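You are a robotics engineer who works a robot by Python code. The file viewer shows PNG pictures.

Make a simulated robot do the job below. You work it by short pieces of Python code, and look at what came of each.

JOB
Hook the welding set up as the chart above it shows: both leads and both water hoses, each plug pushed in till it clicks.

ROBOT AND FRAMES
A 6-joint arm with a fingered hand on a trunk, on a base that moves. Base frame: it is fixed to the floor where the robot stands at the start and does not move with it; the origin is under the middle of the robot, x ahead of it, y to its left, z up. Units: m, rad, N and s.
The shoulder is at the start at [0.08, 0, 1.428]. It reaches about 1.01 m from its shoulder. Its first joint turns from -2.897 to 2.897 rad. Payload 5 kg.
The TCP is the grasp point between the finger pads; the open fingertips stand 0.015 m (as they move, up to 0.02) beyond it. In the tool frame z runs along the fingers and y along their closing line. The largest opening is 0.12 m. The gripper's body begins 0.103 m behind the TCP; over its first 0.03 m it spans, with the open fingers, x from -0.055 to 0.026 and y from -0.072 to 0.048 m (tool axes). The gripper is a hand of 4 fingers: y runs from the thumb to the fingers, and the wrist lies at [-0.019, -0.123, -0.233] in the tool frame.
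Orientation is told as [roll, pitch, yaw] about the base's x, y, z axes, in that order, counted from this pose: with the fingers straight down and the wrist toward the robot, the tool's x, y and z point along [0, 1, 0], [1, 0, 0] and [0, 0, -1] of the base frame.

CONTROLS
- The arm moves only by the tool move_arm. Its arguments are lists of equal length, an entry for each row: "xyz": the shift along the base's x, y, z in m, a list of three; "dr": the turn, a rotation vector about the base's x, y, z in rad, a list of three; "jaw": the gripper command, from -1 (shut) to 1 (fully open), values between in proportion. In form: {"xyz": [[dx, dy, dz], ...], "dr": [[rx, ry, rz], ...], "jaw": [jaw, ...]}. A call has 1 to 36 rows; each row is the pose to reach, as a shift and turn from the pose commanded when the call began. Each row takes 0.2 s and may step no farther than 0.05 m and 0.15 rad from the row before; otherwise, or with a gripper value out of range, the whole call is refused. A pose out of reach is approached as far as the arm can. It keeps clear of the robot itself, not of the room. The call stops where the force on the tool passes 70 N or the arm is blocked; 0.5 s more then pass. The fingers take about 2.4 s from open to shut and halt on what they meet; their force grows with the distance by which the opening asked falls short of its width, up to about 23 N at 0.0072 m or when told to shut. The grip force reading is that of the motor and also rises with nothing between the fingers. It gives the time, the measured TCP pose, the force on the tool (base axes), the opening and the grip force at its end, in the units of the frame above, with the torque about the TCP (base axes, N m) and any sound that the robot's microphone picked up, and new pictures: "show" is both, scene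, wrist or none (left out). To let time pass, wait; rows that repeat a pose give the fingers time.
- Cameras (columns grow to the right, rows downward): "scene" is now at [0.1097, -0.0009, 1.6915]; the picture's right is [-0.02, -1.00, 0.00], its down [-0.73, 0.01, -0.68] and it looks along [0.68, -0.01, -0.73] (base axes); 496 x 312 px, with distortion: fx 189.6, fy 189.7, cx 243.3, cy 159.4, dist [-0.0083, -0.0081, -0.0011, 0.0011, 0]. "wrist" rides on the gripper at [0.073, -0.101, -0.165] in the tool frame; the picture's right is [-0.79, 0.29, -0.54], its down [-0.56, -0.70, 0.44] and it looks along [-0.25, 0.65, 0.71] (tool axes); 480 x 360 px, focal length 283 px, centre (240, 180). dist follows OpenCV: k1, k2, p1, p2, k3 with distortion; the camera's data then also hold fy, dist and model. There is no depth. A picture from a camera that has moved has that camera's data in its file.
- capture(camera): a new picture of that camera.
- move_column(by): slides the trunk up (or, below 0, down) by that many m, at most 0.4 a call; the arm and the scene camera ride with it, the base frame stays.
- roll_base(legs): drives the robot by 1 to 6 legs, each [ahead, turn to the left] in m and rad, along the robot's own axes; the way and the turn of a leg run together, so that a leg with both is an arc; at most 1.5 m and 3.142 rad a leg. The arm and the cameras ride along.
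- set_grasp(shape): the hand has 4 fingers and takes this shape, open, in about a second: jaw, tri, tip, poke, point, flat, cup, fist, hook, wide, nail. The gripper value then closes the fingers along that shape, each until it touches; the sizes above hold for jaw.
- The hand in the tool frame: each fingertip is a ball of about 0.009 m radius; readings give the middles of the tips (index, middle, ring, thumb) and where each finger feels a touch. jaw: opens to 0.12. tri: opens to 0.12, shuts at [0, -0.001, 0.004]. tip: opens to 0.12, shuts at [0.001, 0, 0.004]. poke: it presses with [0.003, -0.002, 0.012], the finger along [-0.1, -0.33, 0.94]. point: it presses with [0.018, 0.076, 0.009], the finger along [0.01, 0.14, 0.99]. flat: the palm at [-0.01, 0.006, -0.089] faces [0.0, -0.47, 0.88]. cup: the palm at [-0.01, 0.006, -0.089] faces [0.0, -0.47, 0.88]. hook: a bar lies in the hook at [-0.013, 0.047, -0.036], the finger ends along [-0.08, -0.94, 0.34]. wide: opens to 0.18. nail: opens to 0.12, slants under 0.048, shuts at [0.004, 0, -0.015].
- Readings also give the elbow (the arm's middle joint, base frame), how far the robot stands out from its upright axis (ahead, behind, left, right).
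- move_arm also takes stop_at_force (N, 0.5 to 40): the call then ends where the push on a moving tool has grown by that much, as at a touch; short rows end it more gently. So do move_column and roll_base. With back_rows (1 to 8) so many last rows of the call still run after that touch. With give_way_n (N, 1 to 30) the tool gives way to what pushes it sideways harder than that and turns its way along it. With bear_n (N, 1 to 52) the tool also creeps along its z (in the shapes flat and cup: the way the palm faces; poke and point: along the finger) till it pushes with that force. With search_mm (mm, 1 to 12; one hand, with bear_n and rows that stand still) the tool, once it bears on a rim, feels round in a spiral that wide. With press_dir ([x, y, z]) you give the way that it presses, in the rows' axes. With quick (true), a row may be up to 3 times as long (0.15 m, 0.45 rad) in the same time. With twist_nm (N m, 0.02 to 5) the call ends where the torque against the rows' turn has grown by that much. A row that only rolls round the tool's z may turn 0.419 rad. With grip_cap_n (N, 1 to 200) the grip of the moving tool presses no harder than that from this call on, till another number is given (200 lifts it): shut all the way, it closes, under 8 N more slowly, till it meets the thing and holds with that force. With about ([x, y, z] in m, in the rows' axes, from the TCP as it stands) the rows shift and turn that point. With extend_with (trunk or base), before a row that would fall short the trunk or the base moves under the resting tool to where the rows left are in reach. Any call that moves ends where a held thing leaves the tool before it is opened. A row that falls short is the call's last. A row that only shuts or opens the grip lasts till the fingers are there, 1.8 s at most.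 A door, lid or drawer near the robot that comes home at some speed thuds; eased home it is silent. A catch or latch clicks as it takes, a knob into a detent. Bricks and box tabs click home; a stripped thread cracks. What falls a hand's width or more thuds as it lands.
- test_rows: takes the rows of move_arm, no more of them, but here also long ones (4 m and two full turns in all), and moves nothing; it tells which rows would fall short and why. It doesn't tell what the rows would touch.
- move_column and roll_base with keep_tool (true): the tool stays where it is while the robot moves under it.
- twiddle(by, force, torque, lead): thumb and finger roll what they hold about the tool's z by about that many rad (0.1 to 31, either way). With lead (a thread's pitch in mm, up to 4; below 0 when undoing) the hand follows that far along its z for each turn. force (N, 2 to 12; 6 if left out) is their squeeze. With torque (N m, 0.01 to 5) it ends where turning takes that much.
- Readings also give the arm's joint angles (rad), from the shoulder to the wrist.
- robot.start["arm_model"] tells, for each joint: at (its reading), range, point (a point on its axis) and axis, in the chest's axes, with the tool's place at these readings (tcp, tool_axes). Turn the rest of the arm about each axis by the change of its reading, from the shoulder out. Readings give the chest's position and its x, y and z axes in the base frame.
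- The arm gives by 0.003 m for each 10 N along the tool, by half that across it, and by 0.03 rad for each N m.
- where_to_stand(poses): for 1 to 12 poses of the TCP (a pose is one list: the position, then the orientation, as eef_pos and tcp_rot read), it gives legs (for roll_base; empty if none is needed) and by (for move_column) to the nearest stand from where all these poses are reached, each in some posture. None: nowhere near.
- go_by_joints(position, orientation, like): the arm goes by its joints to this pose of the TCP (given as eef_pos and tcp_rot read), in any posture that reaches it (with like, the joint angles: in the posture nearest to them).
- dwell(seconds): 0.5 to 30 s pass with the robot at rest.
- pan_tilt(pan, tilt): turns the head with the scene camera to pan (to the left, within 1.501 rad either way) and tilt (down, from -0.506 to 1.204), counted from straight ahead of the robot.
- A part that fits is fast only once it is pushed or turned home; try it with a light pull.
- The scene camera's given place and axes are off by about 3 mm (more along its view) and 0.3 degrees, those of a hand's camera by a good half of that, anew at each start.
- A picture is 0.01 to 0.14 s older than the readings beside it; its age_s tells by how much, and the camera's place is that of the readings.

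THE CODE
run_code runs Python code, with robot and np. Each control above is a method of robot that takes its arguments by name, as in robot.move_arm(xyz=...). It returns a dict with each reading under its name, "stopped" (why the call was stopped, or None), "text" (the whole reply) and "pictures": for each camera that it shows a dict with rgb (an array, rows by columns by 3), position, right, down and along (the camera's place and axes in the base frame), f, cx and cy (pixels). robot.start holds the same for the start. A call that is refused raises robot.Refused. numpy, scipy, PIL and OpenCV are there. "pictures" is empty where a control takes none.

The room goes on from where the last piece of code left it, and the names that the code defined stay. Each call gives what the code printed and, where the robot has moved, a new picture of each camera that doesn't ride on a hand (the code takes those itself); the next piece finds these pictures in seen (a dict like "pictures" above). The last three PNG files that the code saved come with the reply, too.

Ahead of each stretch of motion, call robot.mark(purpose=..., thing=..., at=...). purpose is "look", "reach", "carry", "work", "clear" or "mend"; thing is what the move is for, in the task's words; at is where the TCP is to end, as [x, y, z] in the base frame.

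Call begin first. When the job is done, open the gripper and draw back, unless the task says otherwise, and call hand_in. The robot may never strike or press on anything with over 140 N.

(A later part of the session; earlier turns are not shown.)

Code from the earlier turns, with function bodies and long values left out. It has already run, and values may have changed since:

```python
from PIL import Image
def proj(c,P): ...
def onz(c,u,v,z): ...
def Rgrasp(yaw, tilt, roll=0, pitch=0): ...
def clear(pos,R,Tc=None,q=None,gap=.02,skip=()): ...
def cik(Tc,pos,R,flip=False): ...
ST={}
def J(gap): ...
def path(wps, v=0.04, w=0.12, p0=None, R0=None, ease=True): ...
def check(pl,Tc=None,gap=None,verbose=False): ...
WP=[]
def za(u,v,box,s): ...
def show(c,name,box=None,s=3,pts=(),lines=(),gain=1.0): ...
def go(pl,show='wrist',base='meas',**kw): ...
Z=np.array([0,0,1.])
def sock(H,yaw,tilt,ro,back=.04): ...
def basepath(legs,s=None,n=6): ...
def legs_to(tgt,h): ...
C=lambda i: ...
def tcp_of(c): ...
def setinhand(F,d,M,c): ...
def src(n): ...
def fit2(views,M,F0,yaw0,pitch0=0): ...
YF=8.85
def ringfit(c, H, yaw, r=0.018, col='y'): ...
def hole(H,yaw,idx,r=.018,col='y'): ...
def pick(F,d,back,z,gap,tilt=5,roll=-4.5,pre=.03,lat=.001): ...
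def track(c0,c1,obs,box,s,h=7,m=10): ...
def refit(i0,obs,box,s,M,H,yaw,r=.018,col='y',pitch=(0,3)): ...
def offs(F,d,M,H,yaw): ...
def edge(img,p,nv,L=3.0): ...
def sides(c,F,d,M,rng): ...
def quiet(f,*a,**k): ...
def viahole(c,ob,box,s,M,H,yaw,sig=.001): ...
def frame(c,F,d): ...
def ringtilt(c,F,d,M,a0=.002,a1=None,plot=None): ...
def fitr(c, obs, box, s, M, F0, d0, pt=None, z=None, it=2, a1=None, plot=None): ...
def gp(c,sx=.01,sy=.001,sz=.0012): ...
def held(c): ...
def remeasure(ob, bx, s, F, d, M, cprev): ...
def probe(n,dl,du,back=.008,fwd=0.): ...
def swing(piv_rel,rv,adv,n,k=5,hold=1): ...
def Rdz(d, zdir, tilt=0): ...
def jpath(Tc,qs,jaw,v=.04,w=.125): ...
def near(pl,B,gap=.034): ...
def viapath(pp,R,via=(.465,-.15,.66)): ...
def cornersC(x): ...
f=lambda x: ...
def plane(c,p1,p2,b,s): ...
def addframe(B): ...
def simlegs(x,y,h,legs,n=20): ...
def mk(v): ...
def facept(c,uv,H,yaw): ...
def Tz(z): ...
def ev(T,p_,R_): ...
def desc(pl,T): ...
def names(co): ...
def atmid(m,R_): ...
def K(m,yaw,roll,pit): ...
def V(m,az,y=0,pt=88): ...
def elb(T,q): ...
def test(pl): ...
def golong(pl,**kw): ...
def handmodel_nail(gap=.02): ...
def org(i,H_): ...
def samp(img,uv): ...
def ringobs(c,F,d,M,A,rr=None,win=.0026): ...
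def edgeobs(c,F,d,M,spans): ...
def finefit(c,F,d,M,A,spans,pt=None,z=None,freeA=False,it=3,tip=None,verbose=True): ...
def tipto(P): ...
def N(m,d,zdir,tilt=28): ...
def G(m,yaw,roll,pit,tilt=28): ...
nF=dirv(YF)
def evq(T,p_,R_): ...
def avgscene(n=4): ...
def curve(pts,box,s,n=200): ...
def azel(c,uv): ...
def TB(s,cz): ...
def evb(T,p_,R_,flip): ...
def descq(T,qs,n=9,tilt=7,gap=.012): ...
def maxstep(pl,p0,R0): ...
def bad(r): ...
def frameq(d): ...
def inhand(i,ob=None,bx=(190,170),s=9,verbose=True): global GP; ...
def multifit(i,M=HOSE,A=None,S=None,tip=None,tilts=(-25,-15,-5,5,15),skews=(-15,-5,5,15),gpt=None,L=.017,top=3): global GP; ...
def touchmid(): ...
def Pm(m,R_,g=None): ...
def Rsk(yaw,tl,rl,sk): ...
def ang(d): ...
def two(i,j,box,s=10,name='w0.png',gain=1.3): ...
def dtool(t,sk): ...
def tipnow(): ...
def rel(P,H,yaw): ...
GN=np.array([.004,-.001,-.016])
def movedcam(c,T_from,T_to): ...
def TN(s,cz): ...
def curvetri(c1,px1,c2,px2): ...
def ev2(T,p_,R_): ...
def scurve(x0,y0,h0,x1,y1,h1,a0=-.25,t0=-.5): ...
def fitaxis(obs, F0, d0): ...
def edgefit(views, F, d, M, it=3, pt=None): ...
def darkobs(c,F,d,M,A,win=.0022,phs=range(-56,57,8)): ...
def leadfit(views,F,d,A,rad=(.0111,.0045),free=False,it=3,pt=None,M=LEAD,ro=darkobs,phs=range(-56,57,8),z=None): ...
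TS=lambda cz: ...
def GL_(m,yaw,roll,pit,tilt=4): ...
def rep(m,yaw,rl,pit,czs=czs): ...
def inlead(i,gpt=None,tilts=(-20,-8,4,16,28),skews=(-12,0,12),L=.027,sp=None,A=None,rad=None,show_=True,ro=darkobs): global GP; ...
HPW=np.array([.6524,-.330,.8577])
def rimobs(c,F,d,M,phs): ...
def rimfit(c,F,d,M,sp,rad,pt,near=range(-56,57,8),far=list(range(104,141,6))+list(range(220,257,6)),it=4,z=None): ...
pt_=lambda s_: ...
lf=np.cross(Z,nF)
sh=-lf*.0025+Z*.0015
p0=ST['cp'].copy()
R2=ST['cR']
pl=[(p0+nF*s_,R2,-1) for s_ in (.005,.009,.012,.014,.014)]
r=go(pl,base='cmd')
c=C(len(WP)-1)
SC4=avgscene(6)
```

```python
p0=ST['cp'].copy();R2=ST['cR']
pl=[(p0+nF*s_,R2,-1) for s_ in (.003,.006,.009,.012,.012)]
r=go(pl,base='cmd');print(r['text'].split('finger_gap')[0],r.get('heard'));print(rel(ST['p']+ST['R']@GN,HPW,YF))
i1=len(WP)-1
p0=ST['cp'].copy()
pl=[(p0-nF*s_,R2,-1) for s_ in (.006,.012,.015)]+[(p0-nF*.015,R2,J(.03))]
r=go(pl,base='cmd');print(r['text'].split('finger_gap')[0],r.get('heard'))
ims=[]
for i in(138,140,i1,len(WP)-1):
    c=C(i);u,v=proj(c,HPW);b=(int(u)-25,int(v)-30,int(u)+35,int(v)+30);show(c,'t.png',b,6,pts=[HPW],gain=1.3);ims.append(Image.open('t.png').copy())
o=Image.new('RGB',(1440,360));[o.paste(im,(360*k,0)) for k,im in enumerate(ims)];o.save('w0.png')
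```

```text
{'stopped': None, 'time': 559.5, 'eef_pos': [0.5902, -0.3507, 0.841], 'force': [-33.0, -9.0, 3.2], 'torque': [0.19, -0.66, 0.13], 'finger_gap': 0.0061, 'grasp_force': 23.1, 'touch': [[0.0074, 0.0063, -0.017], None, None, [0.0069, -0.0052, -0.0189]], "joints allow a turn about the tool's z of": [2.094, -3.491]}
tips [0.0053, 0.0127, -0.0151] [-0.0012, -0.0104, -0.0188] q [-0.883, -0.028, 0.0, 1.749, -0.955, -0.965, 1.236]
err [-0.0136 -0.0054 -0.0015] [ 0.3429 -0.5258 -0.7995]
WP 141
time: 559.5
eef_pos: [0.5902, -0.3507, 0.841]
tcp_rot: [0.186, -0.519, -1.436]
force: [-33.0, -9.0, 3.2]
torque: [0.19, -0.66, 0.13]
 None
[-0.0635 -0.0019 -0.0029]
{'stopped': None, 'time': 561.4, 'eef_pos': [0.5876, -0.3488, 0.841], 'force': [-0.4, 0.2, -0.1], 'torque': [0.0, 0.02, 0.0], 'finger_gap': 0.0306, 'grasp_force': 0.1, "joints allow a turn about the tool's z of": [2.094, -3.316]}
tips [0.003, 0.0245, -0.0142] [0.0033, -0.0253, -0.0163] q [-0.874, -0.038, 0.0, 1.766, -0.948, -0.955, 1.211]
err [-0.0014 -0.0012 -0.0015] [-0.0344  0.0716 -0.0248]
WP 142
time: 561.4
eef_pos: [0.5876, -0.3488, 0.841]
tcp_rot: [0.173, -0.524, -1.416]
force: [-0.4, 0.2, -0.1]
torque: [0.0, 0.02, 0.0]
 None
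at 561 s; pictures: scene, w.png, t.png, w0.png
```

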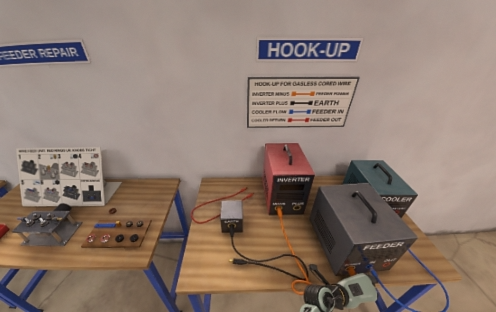

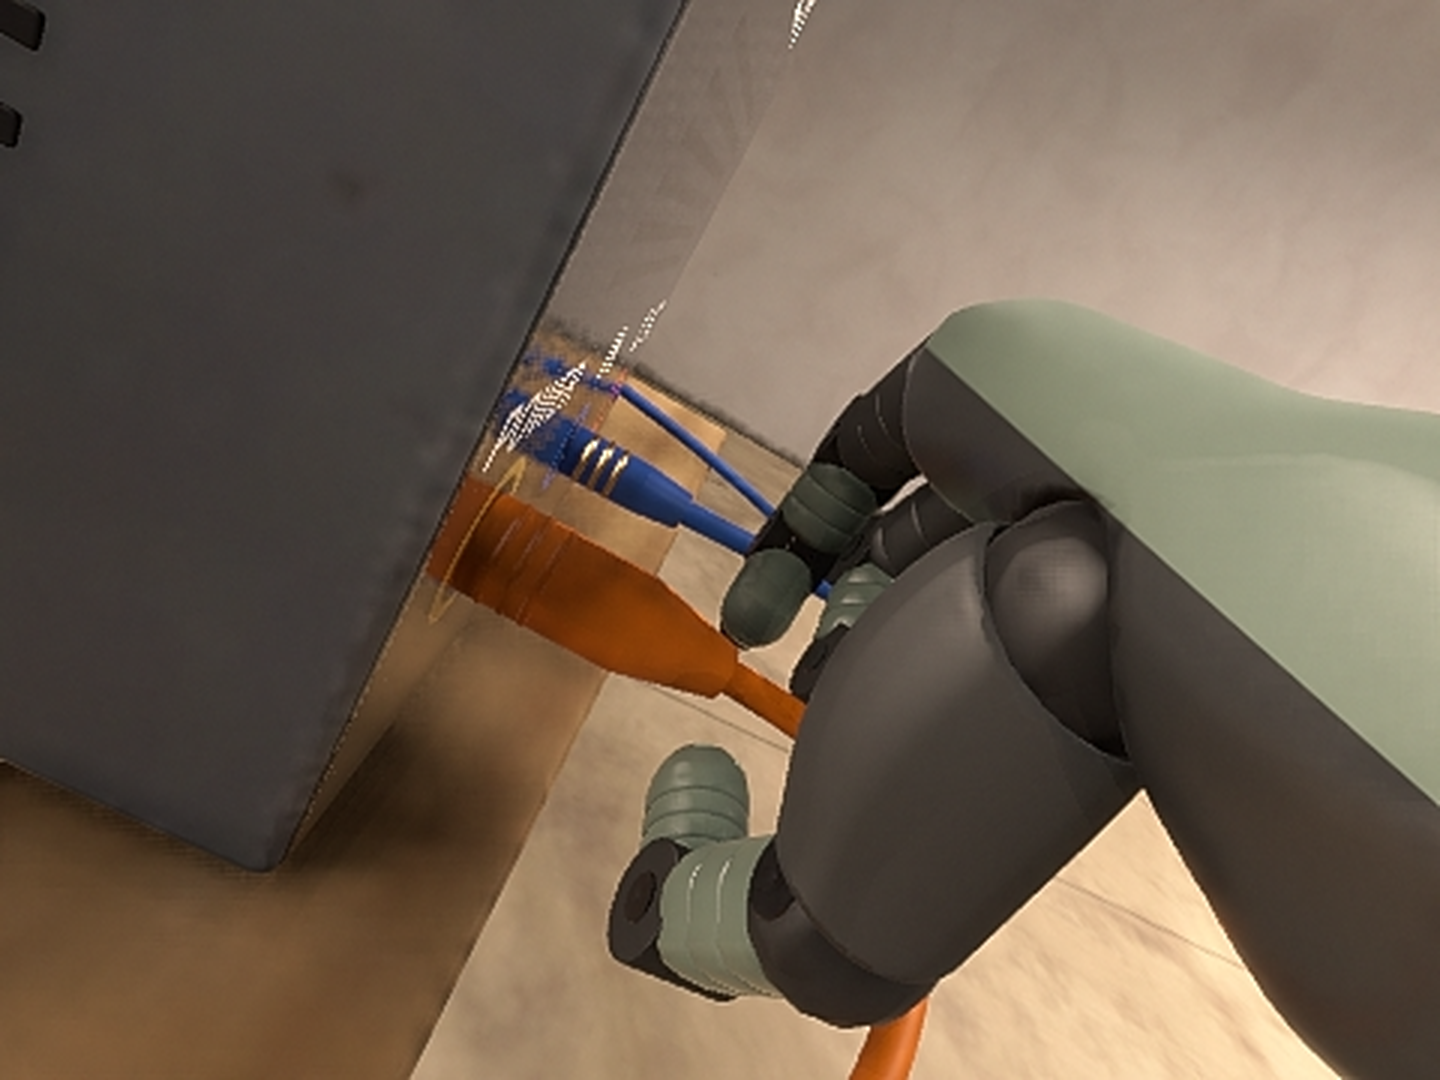

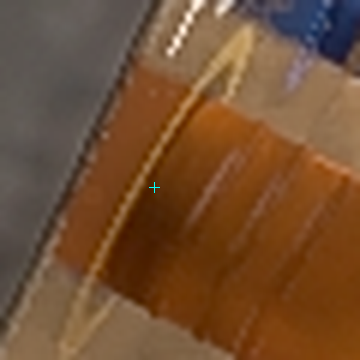

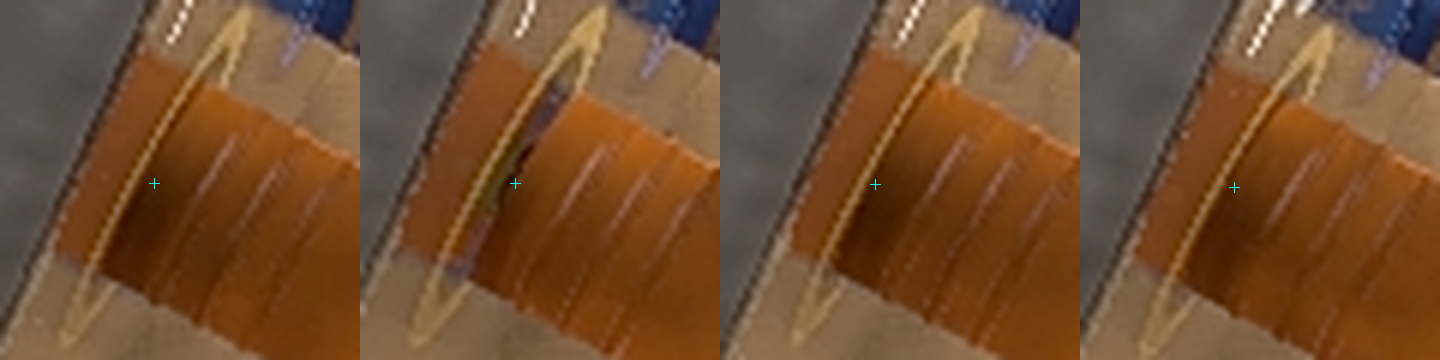

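```python
bS=(215,200,375,312)
def onS(c,pts,b,s,z): 
    return np.array([onz(c,*za(u,v,b,s),z) for u,v in pts])
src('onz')
BK=onS(SC4,[(118,260),(130,330),(180,390),(280,425),(400,410),(490,383),(555,388),(610,430),(645,500),(645,545),(610,555),(500,510),(400,470),(300,440),(220,433),(128,427)],bS,7,.81)
print(BK.round(3));print(np.cumsum(np.linalg.norm(np.diff(BK,axis=0),axis=1)).round(3))
print(onS(SC4,[(470,180),(520,310),(555,388),(600,470),(640,545),(660,580),(580,572),(550,610),(600,658)],bS,7,.81).round(3))
```

```text
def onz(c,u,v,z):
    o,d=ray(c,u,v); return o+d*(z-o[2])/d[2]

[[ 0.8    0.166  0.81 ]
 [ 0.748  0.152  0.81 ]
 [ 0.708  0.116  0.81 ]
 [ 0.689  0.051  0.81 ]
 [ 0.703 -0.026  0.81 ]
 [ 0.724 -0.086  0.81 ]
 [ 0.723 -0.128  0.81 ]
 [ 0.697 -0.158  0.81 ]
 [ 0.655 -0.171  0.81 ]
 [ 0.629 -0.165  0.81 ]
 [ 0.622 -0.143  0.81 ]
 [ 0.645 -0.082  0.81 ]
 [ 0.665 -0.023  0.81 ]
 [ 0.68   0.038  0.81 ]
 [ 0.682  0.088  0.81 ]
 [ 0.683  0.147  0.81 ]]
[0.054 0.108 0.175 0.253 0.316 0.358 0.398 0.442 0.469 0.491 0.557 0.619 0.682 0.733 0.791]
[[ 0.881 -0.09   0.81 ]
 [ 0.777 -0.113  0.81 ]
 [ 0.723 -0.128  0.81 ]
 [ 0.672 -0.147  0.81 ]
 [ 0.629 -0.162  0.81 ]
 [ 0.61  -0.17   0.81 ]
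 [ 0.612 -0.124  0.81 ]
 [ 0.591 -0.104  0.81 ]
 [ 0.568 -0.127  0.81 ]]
at 561 s; pictures: none, as the robot has not moved
```

```python
robot.mark(purpose='reach',thing='black lead, at its bight round the orange lead',at=[0.66,-0.165,0.81])
Tc=ST['Tc'];jo=J(.028);p0,R0=ST['p'].copy(),ST['R'].copy()
W=[(p0-R0[:,2]*.04,R0),GL_((.58,-.27,.93),10,-20,0,6),GL_((.635,-.155,.92),12,-8,0,3)]
qs=[cik(Tc,p0,R0)]+[cik(Tc,*w) for w in W];print(np.array(qs).round(2))
pl=jpath(Tc,qs,jo,v=.035,w=.1);check(pl,gap=.03);ok=test(pl)
if ok:
    r=go(pl+[pl[-1]])
    SC5=avgscene(6);show(SC5,'s0.png',(215,200,375,312),7,gain=1.2)
```

```text
[[-0.87 -0.04  0.    1.77 -0.95 -0.95  1.21]
 [-0.91 -0.08  0.    1.9  -0.92 -1.04  1.14]
 [-1.01 -0.01  0.    2.08 -0.77 -1.4   0.94]
 [-1.25  0.13  0.    1.99 -0.73 -1.73  1.01]]
rows 9 joint margin 0.28 at 8 clear (0.03, 'knuck', 'feed') at 5 max dq 0.16 end q [-1.25  0.13  0.    1.99 -0.73 -1.73  1.01]
every row is in reach
{'stopped': None, 'time': 563.8, 'eef_pos': [0.6326, -0.1588, 0.9021], 'force': [0.6, -1.1, -0.1], 'torque': [0.01, 0.02, 0.01], 'finger_gap': 0.0278, 'grasp_force': 0.1, "joints allow a turn about the tool's z of": [0.524, -2.443]}
tips [0.0042, 0.0231, -0.0149] [0.0029, -0.0238, -0.0163] q [-1.25, 0.129, 0.0, 1.988, -0.733, -1.724, 1.019]
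err [ 0.0002 -0.0003 -0.0011] [ 0.1174 -0.1114 -0.2917]
WP 143
at 564 s; pictures: scene, w.png, s0.png
```

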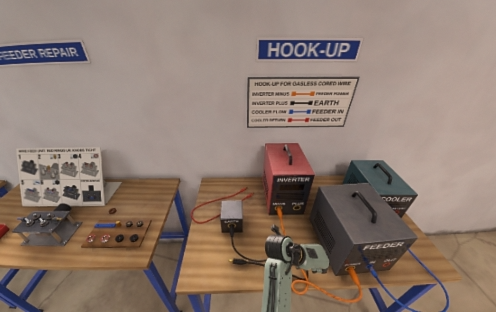

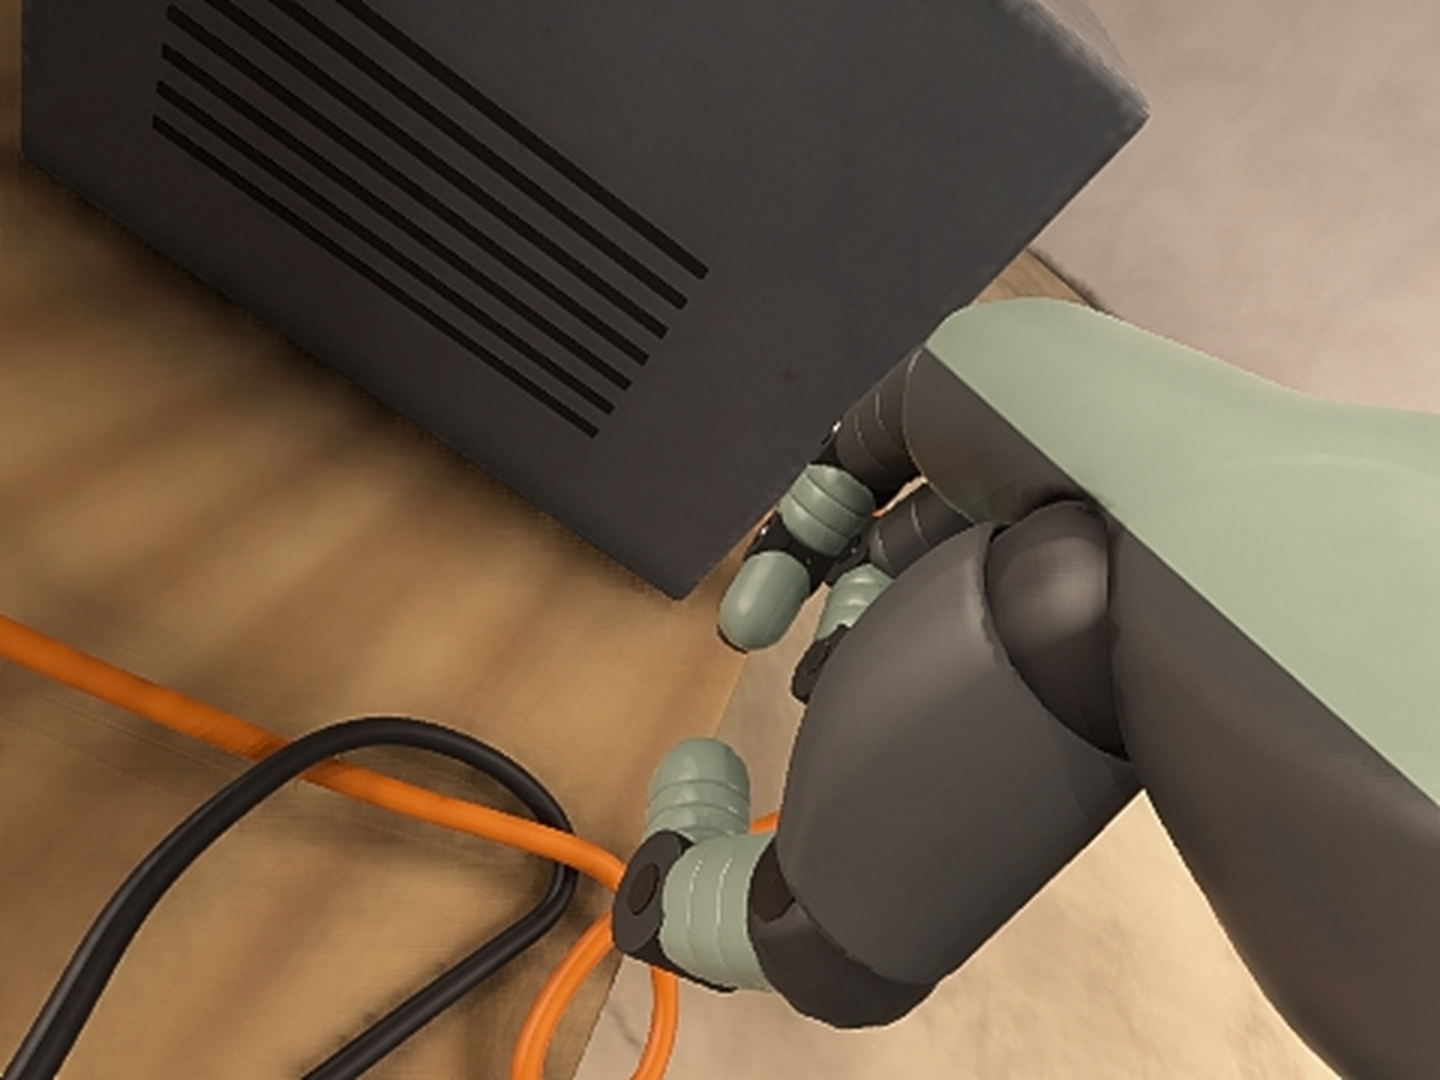

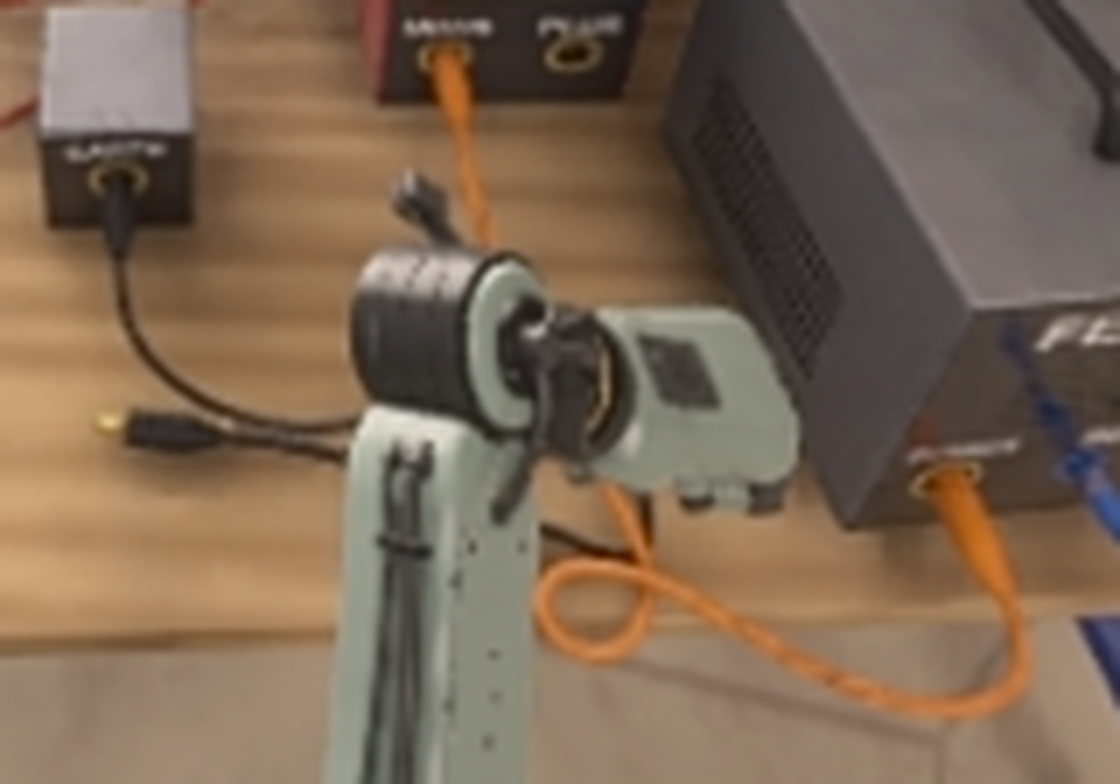

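```python
c=C(143)
w3=lambda pts:[((u+.5)/3-.5,(v+.5)/3-.5) for u,v in pts]
sb=[za(u,v,bS,7) for u,v in[(280,425),(340,422),(400,410),(450,393),(490,383),(520,383),(555,390),(585,408),(612,435),(635,470),(646,505),(645,535),(632,553),(605,553),(560,536),(500,510),(400,470)]]
BU=curvetri(c,w3([(40,1060),(130,920),(220,812),(300,755),(345,738),(395,730),(450,742),(500,770),(545,810)]),SC4,sb[:12])
BN=curvetri(c,w3([(562,880),(530,928),(430,1000),(330,1075)]),SC4,sb[11:])
so=[za(u,v,bS,7) for u,v in[(470,180),(495,250),(520,310),(555,388),(578,432),(600,470),(622,510),(640,545),(648,600)]]
OU=curvetri(c,w3([(0,632),(150,698),(255,742),(340,777),(430,808),(530,838),(600,865)]),SC4,so)
```

```text
[ 0.694 -0.049  0.847] [0.0001, 0.0001]
[ 0.701 -0.072  0.847] [0.0002, 0.0002]
[ 0.705 -0.097  0.845] [0.0001, 0.0001]
[ 0.703 -0.119  0.843] [0.0001, 0.0001]
[ 0.719 -0.208  0.681] [0.0, 0.0]
[ 0.692 -0.145  0.832] [0.0, 0.0]
[ 0.678 -0.136  0.859] [0.0, 0.0]
[ 0.665 -0.116  0.899] [0.0001, 0.0001]
[ 0.643 -0.169  0.807] [0.0, 0.0]
[ 0.626 -0.155  0.806] [0.0, 0.0]
[ 0.626 -0.138  0.806] [0.0001, 0.0001]
[ 0.638 -0.108  0.804] [0.0001, 0.0001]
[ 0.647 -0.082  0.805] [0.0001, 0.0001]
[ 0.789 -0.116  0.792] [0.0001, 0.0001]
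[ 0.75  -0.126  0.795] [0.0, 0.0]
[ 0.721 -0.135  0.795] [0.0, 0.0]
[ 0.703 -0.167  0.739] [0.0, 0.0]
[ 0.671 -0.175  0.747] [0.0, 0.0]
[ 0.64  -0.163  0.798] [0.0, 0.0]
[ 0.621 -0.159  0.819] [0.0, 0.0]
at 564 s; pictures: none, as the robot has not moved
```

```python
b1=(80,225,220,330);b2=(280,245,320,290)
show(C(143),'w0.png',b1,8,gain=1.2)
show(SC4,'s0.png',b2,20,gain=1.2)
print(C(143)['position'],SC4['position'])
```

```text
[ 0.6711 -0.0252  1.054 ] [0.2458 0.0761 1.6525]
at 564 s; pictures: w0.png, s0.png
```

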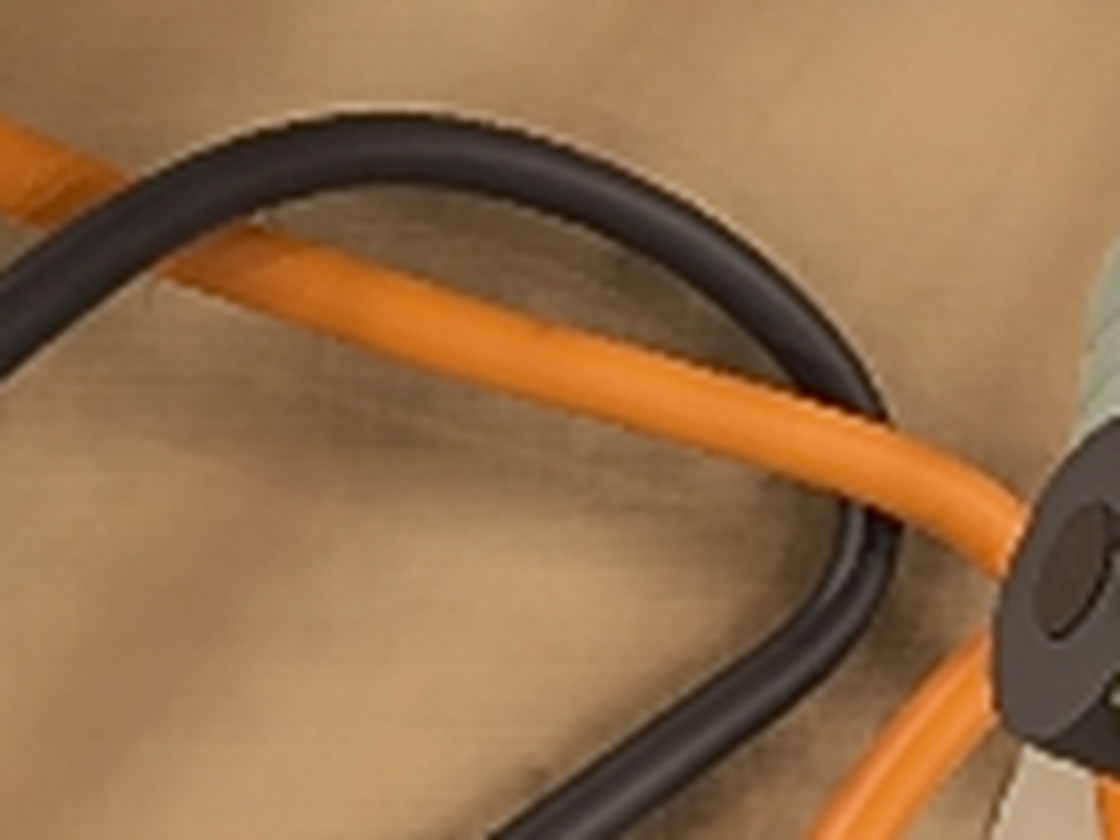

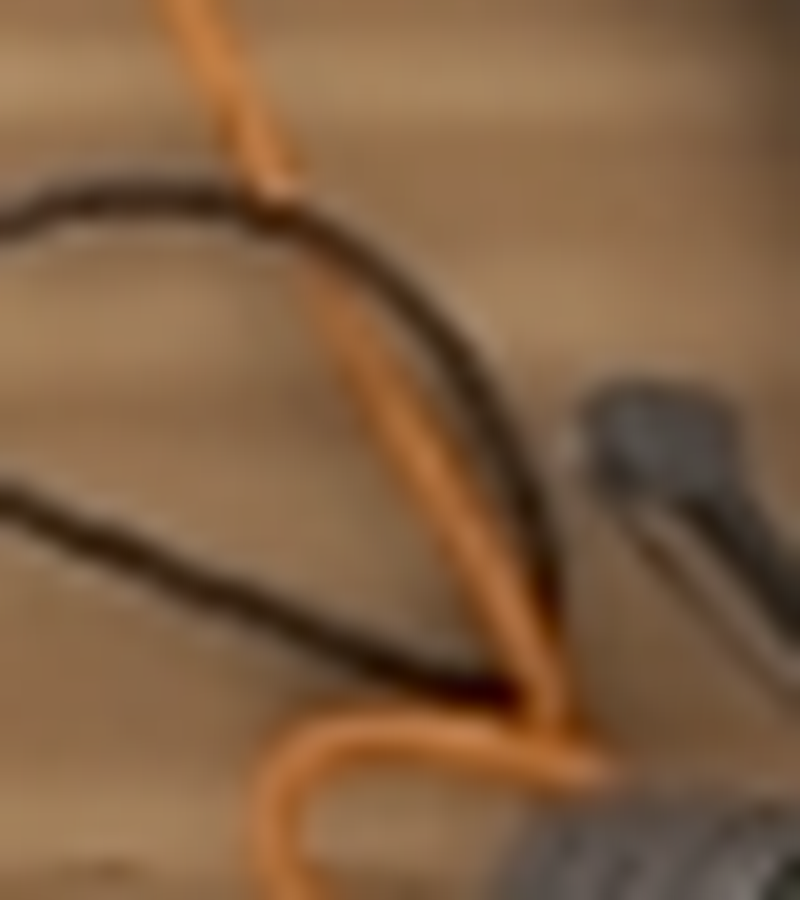

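```python
c=C(143)
wbk=[(170,222),(290,162),(420,147),(530,165),(620,200),(700,250),(760,302),(820,372),(860,440)]
zz=[.843,.838,.831,.824,.817,.812,.809,.807,.806]
BK=np.array([onz(c,*za(u,v,b1,8),z) for (u,v),z in zip(wbk,zz)]);print(BK.round(3))
wor=[(170,228),(420,322),(620,390),(860,462)]
OR_=np.array([onz(c,*za(u,v,b1,8),z) for (u,v),z in zip(wor,[.835,.827,.82,.814])]);print(OR_.round(3))
show(SC4,'s0.png',b2,20,gain=1.2,pts=list(BK)+list(OR_))
mg=(BK[4]+BK[5])/2;dg=BK[3]-BK[6];print(mg,ang(dg/np.linalg.norm(dg)))
rep(mg+Z*.045,22,0,15,czs=(1.3,1.37,1.45))
```

```text
[[ 0.702 -0.118  0.843]
 [ 0.699 -0.132  0.838]
 [ 0.692 -0.145  0.831]
 [ 0.682 -0.156  0.824]
 [ 0.673 -0.163  0.817]
 [ 0.662 -0.168  0.812]
 [ 0.652 -0.169  0.809]
 [ 0.641 -0.168  0.807]
 [ 0.633 -0.165  0.806]]
[[ 0.702 -0.122  0.835]
 [ 0.68  -0.133  0.827]
 [ 0.659 -0.145  0.82 ]
 [ 0.633 -0.159  0.814]]
[ 0.6672 -0.1654  0.8145] (np.float64(24.3), np.float64(24.5))
[ 0.67 -0.17  0.86] 22 0 15 wrist [ 0.54 -0.09  1.06] (0.053, 'palm', 'feed') [0.5, 0.64, 0.69]
at 564 s; pictures: s0.png
```

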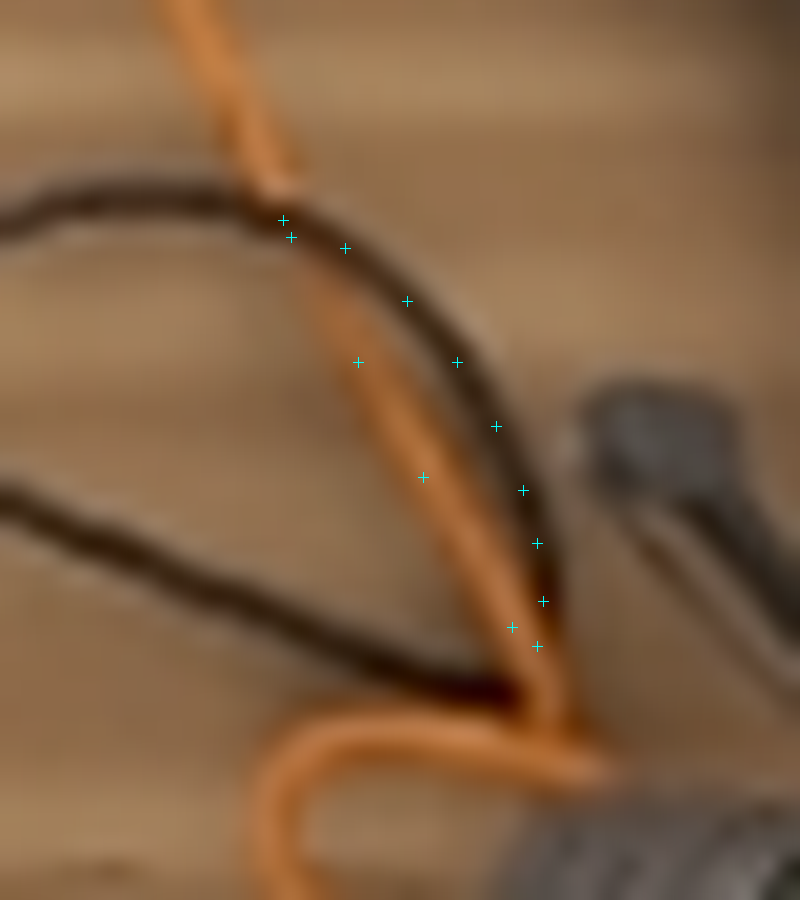

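```python
GC=np.array([.004,-.0005,-.0158])
Rg=Rgrasp(24,0,10,20);pg,_=Pm(mg,Rg,GC);jo=J(.018)
pl=path([(pg-Rg[:,2]*.035,Rg,jo)],v=.025,w=.09);check(pl,gap=.018);print(clear(pg,Rg,gap=.018));ok=test(pl+[(pg,Rg,jo)])
if ok:
    r=go(pl+[pl[-1]]);c=C(len(WP)-1);show(c,'w0.png',(130,180,290,320),7,pts=list(BK)+list(OR_),gain=1.2)
```

```text
rows 8 joint margin 0.30 at 0 clear (0.034, 'palm', 'feed') at 7 max dq 0.10 end q [-0.91  0.07  0.    1.89 -0.07 -1.39  0.8 ]
[(0.007, 'curl', 'table'), (0.039, 'palm', 'feed')]
every row is in reach
{'stopped': None, 'time': 565.7, 'eef_pos': [0.6623, -0.1726, 0.8319], 'force': [0.7, -0.5, 0.4], 'torque': [0.04, -0.02, 0.01], 'finger_gap': 0.0176, 'grasp_force': 0.1, "joints allow a turn about the tool's z of": [1.047, -2.793]}
tips [0.0045, 0.0181, -0.0136] [0.0027, -0.0188, -0.0152] q [-0.92, 0.073, 0.0, 1.89, -0.08, -1.391, 0.803]
err [0.0029 0.0004 0.0011] [-0.2016  0.1511 -0.0381]
WP 144
at 566 s; pictures: scene, w.png, w0.png
```

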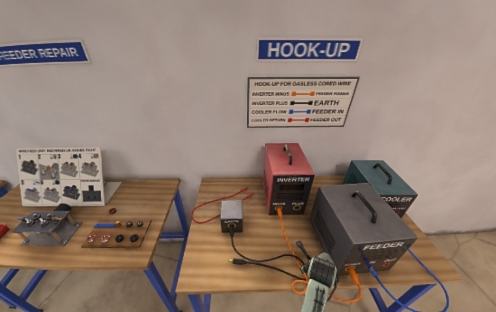

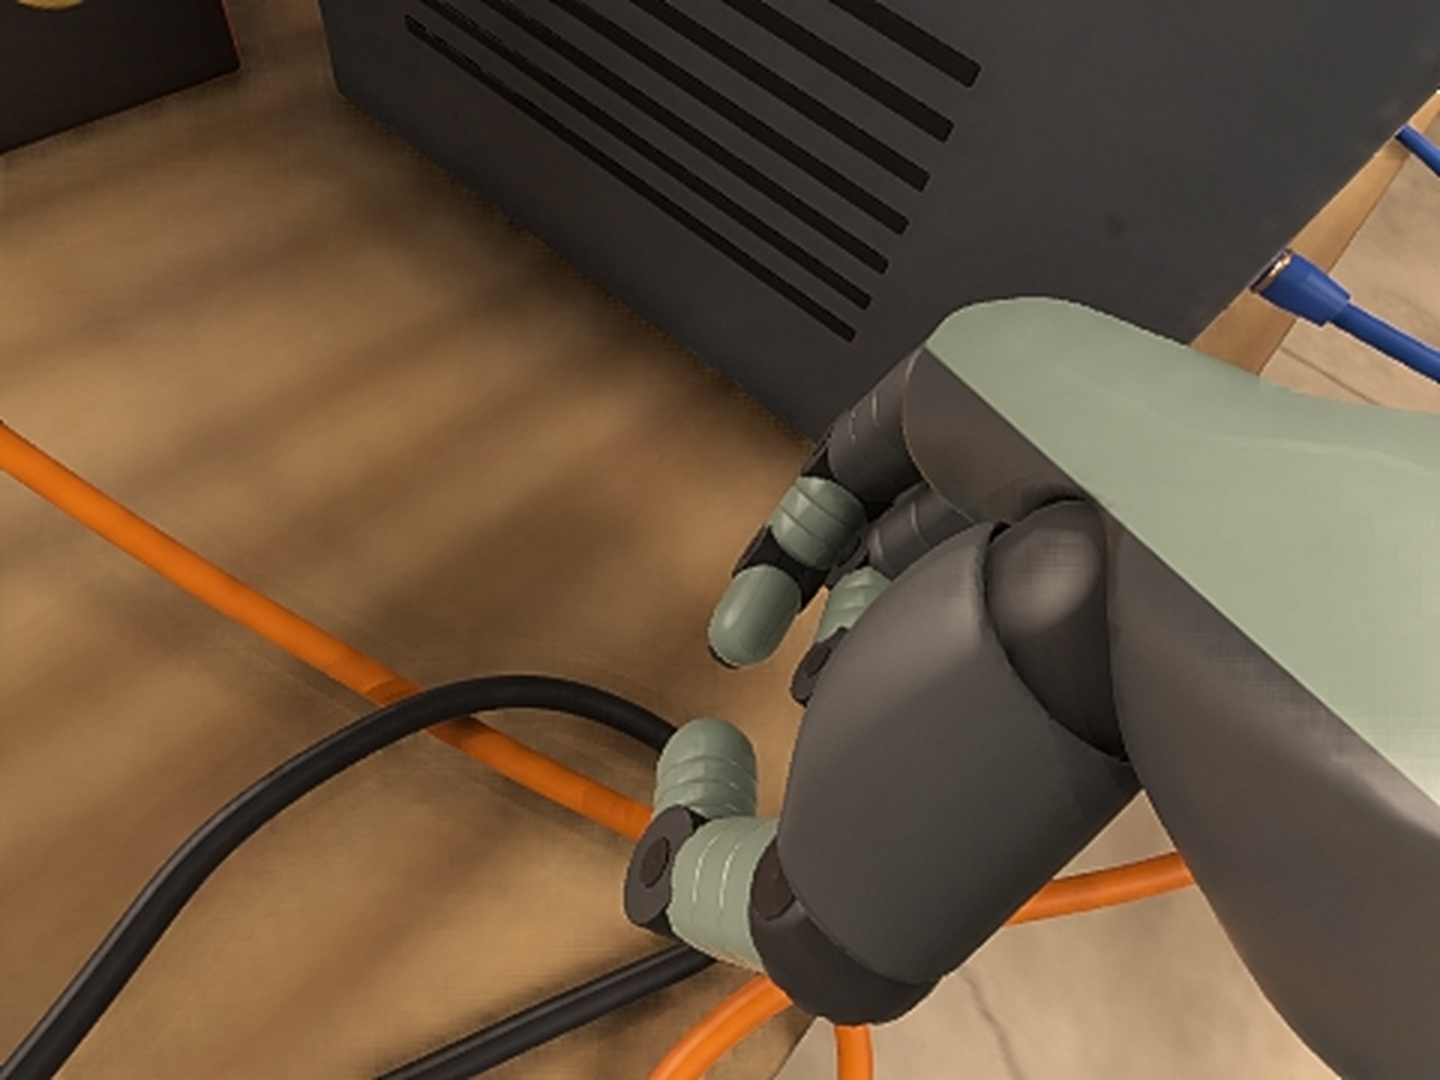

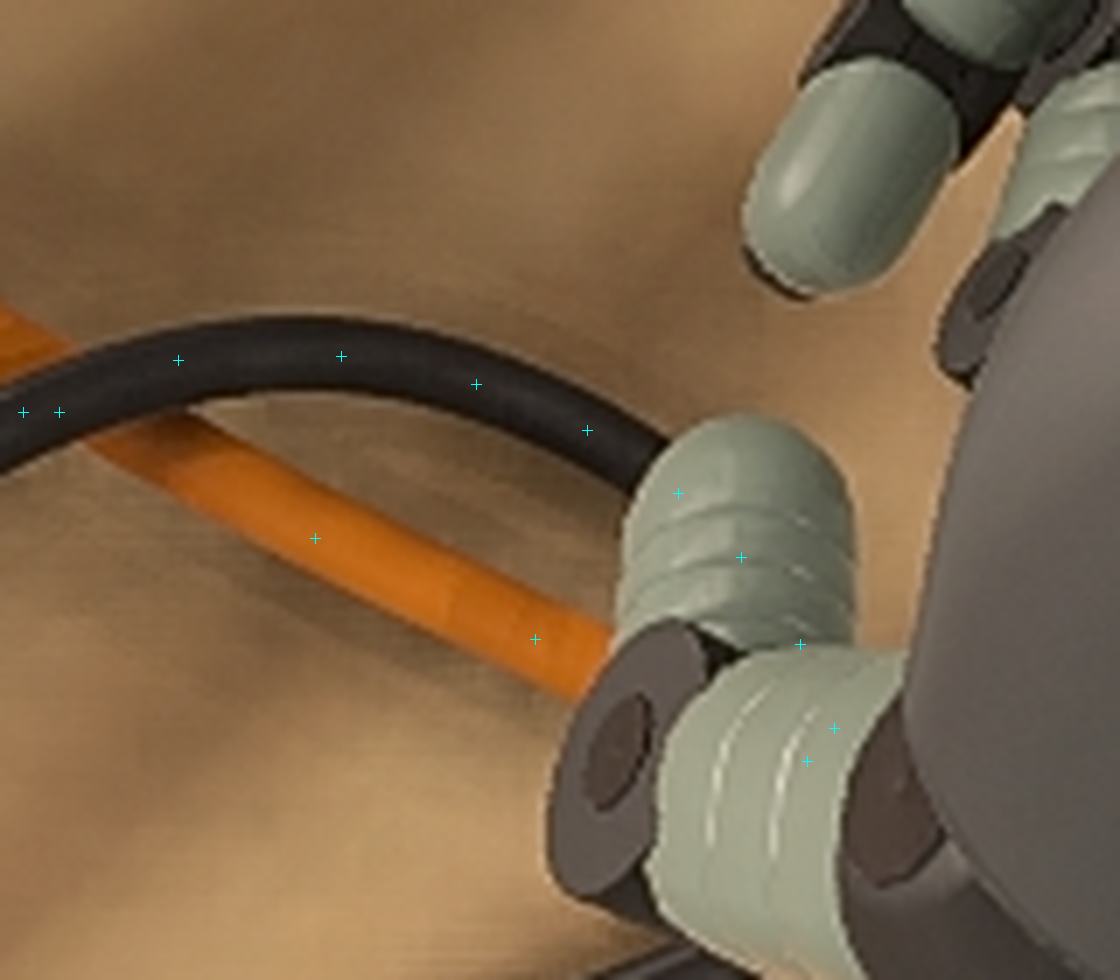

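```python
pl=path([(pg,Rg,jo)],v=.009,w=.05)+[(pg,Rg,jo)]
r=go(pl,stop_at_force=5);print(r.get('touch'));c=C(len(WP)-1);show(c,'w0.png',(150,160,290,300),7,pts=[mg],gain=1.2);print(ST['R'].T@(mg-ST['p']))
```

```text
{'stopped': None, 'time': 567.7, 'eef_pos': [0.6664, -0.1639, 0.7996], 'force': [0.8, 0.0, 2.4], 'torque': [0.02, 0.02, -0.03], 'finger_gap': 0.0185, 'grasp_force': 0.1, "joints allow a turn about the tool's z of": [1.222, -3.142]}
tips [0.0041, 0.0195, -0.0155] [0.0047, -0.0196, -0.0171] q [-0.939, 0.061, 0.0, 1.81, -0.082, -1.302, 0.826]
err [-0.0013 -0.0012  0.0012] [0.2317 0.1863 0.4498]
WP 145
None
[ 0.0052 -0.0009 -0.014 ]
at 568 s; pictures: scene, w.png, w0.png
```

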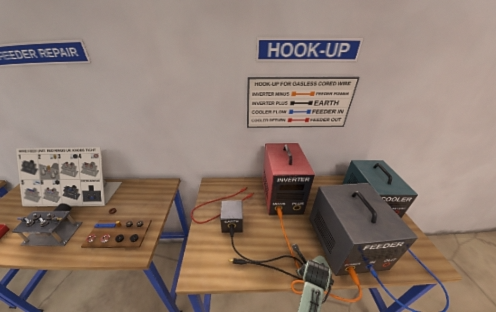

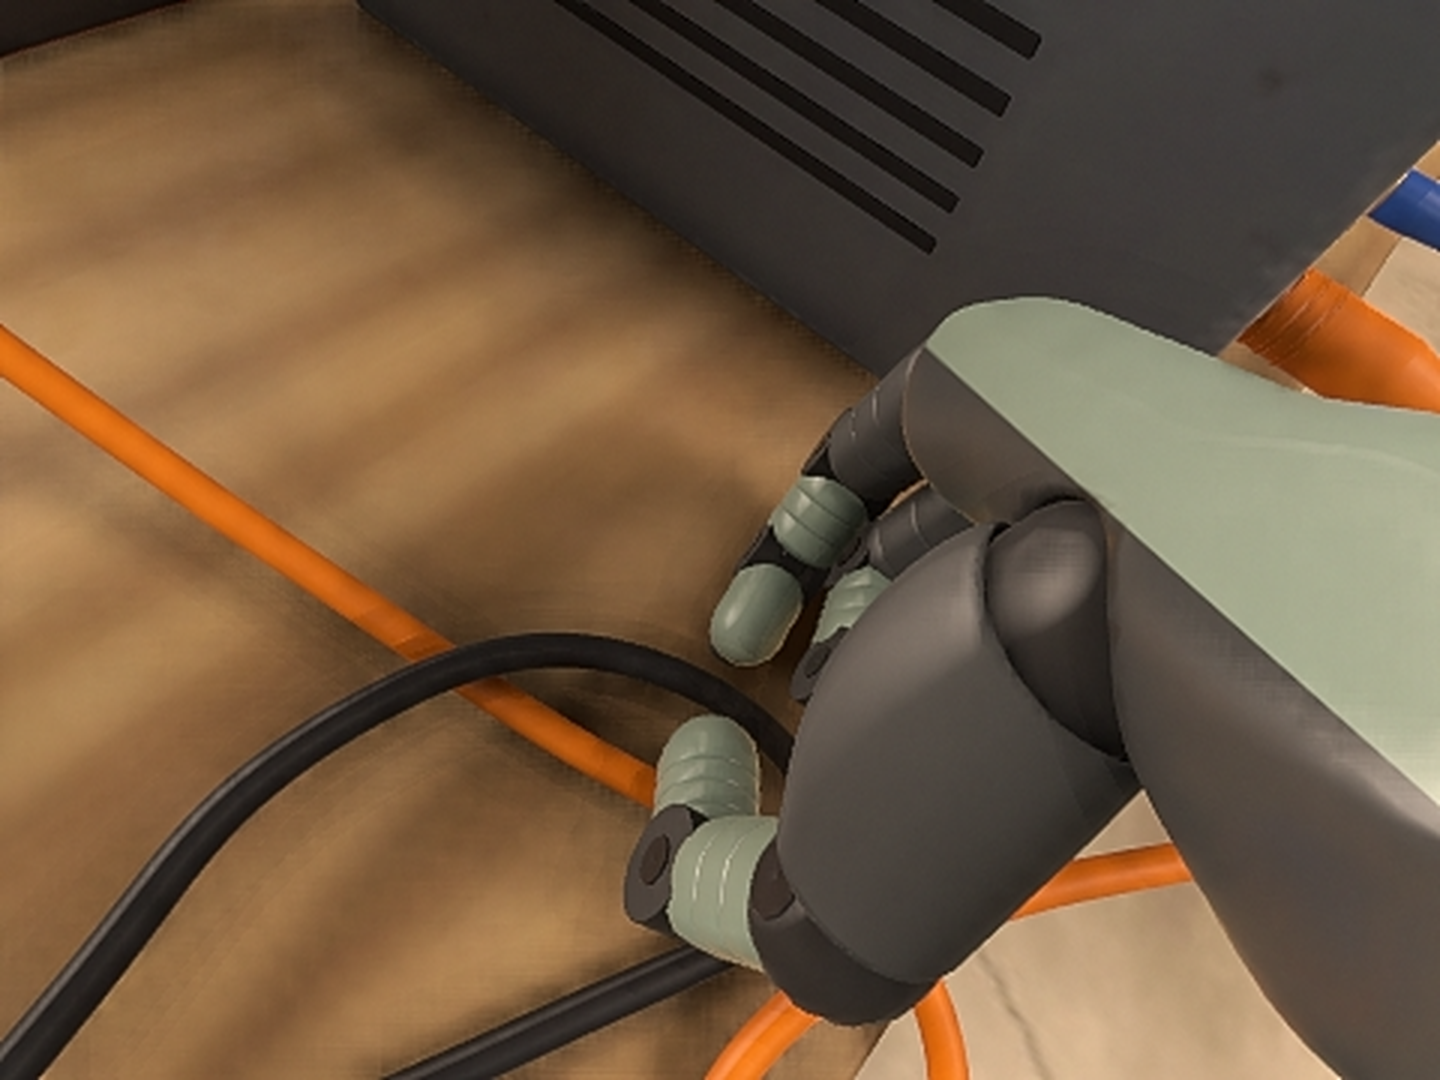

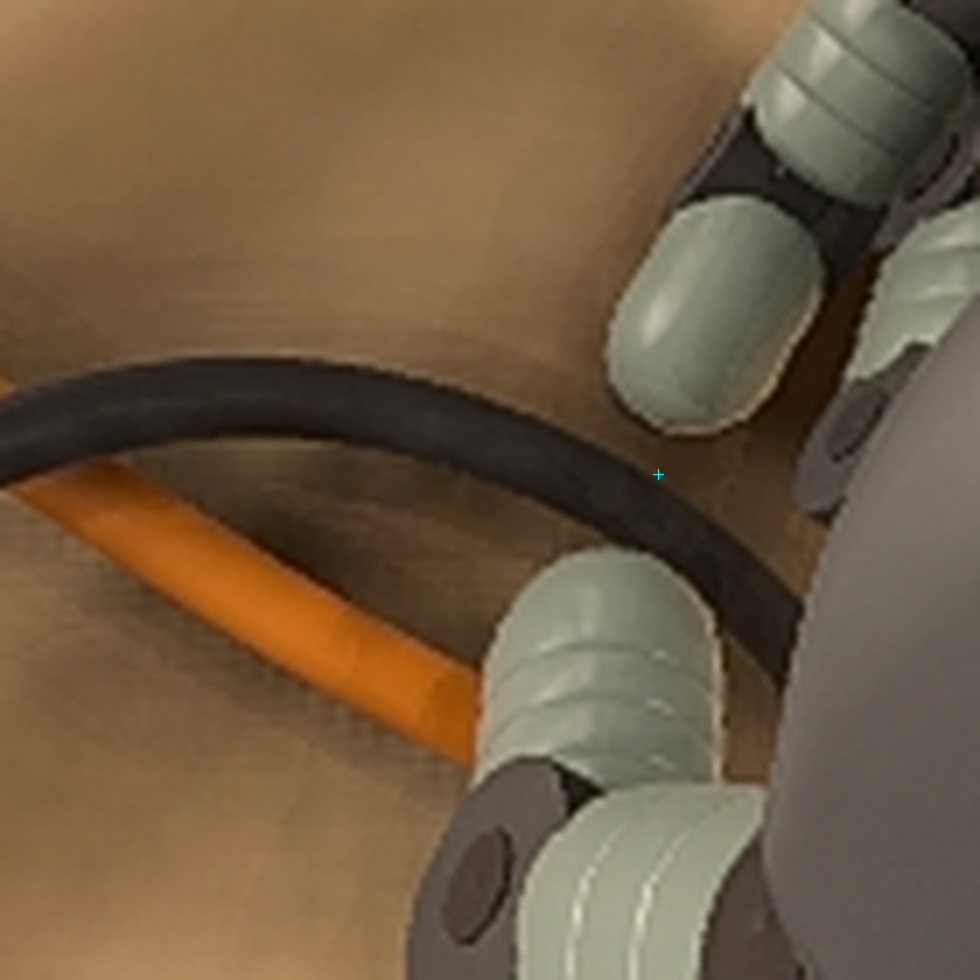

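```python
p0,R0=ST['p'].copy(),ST['R'].copy()
r=go([(p0-Z*.002,R0,jo)]+[(p0-Z*.004,R0,jo)]*3,bear_n=5,press_dir=[0,0,-1]);print(r.get('touch'),r.get('mean force'))
c=C(len(WP)-1);show(c,'w0.png',(150,160,290,300),7,pts=[ST['p']+ST['R']@GC],gain=1.2);print([ST['p']+ST['R']@np.array(t) for t in np.array(r['fingertips'])[[0,3]]])
```

```text
{'stopped': None, 'time': 568.8, 'eef_pos': [0.6652, -0.1629, 0.7984], 'force': [0.3, -0.7, 5.0], 'mean force': [0.43, -0.42, 5.61], 'torque': [0.07, 0.08, -0.02], 'finger_gap': 0.0195, 'grasp_force': 0.1, 'touch': [[-0.0021, 0.0225, -0.0074], None, None, None], "joints allow a turn about the tool's z of": [1.222, -3.142]}
tips [0.0041, 0.0182, -0.0151] [0.0047, -0.0196, -0.0171] q [-0.941, 0.061, 0.0, 1.805, -0.084, -1.297, 0.827]
err [-0.0012  0.001   0.0028] [-0.     -0.     -0.1719]
WP 146
[[-0.0021, 0.0225, -0.0074], None, None, None] [0.43, -0.42, 5.61]
[array([ 0.6735, -0.1817,  0.8107]), array([ 0.6563, -0.1491,  0.8191])]
at 569 s; pictures: scene, w.png, w0.png
```

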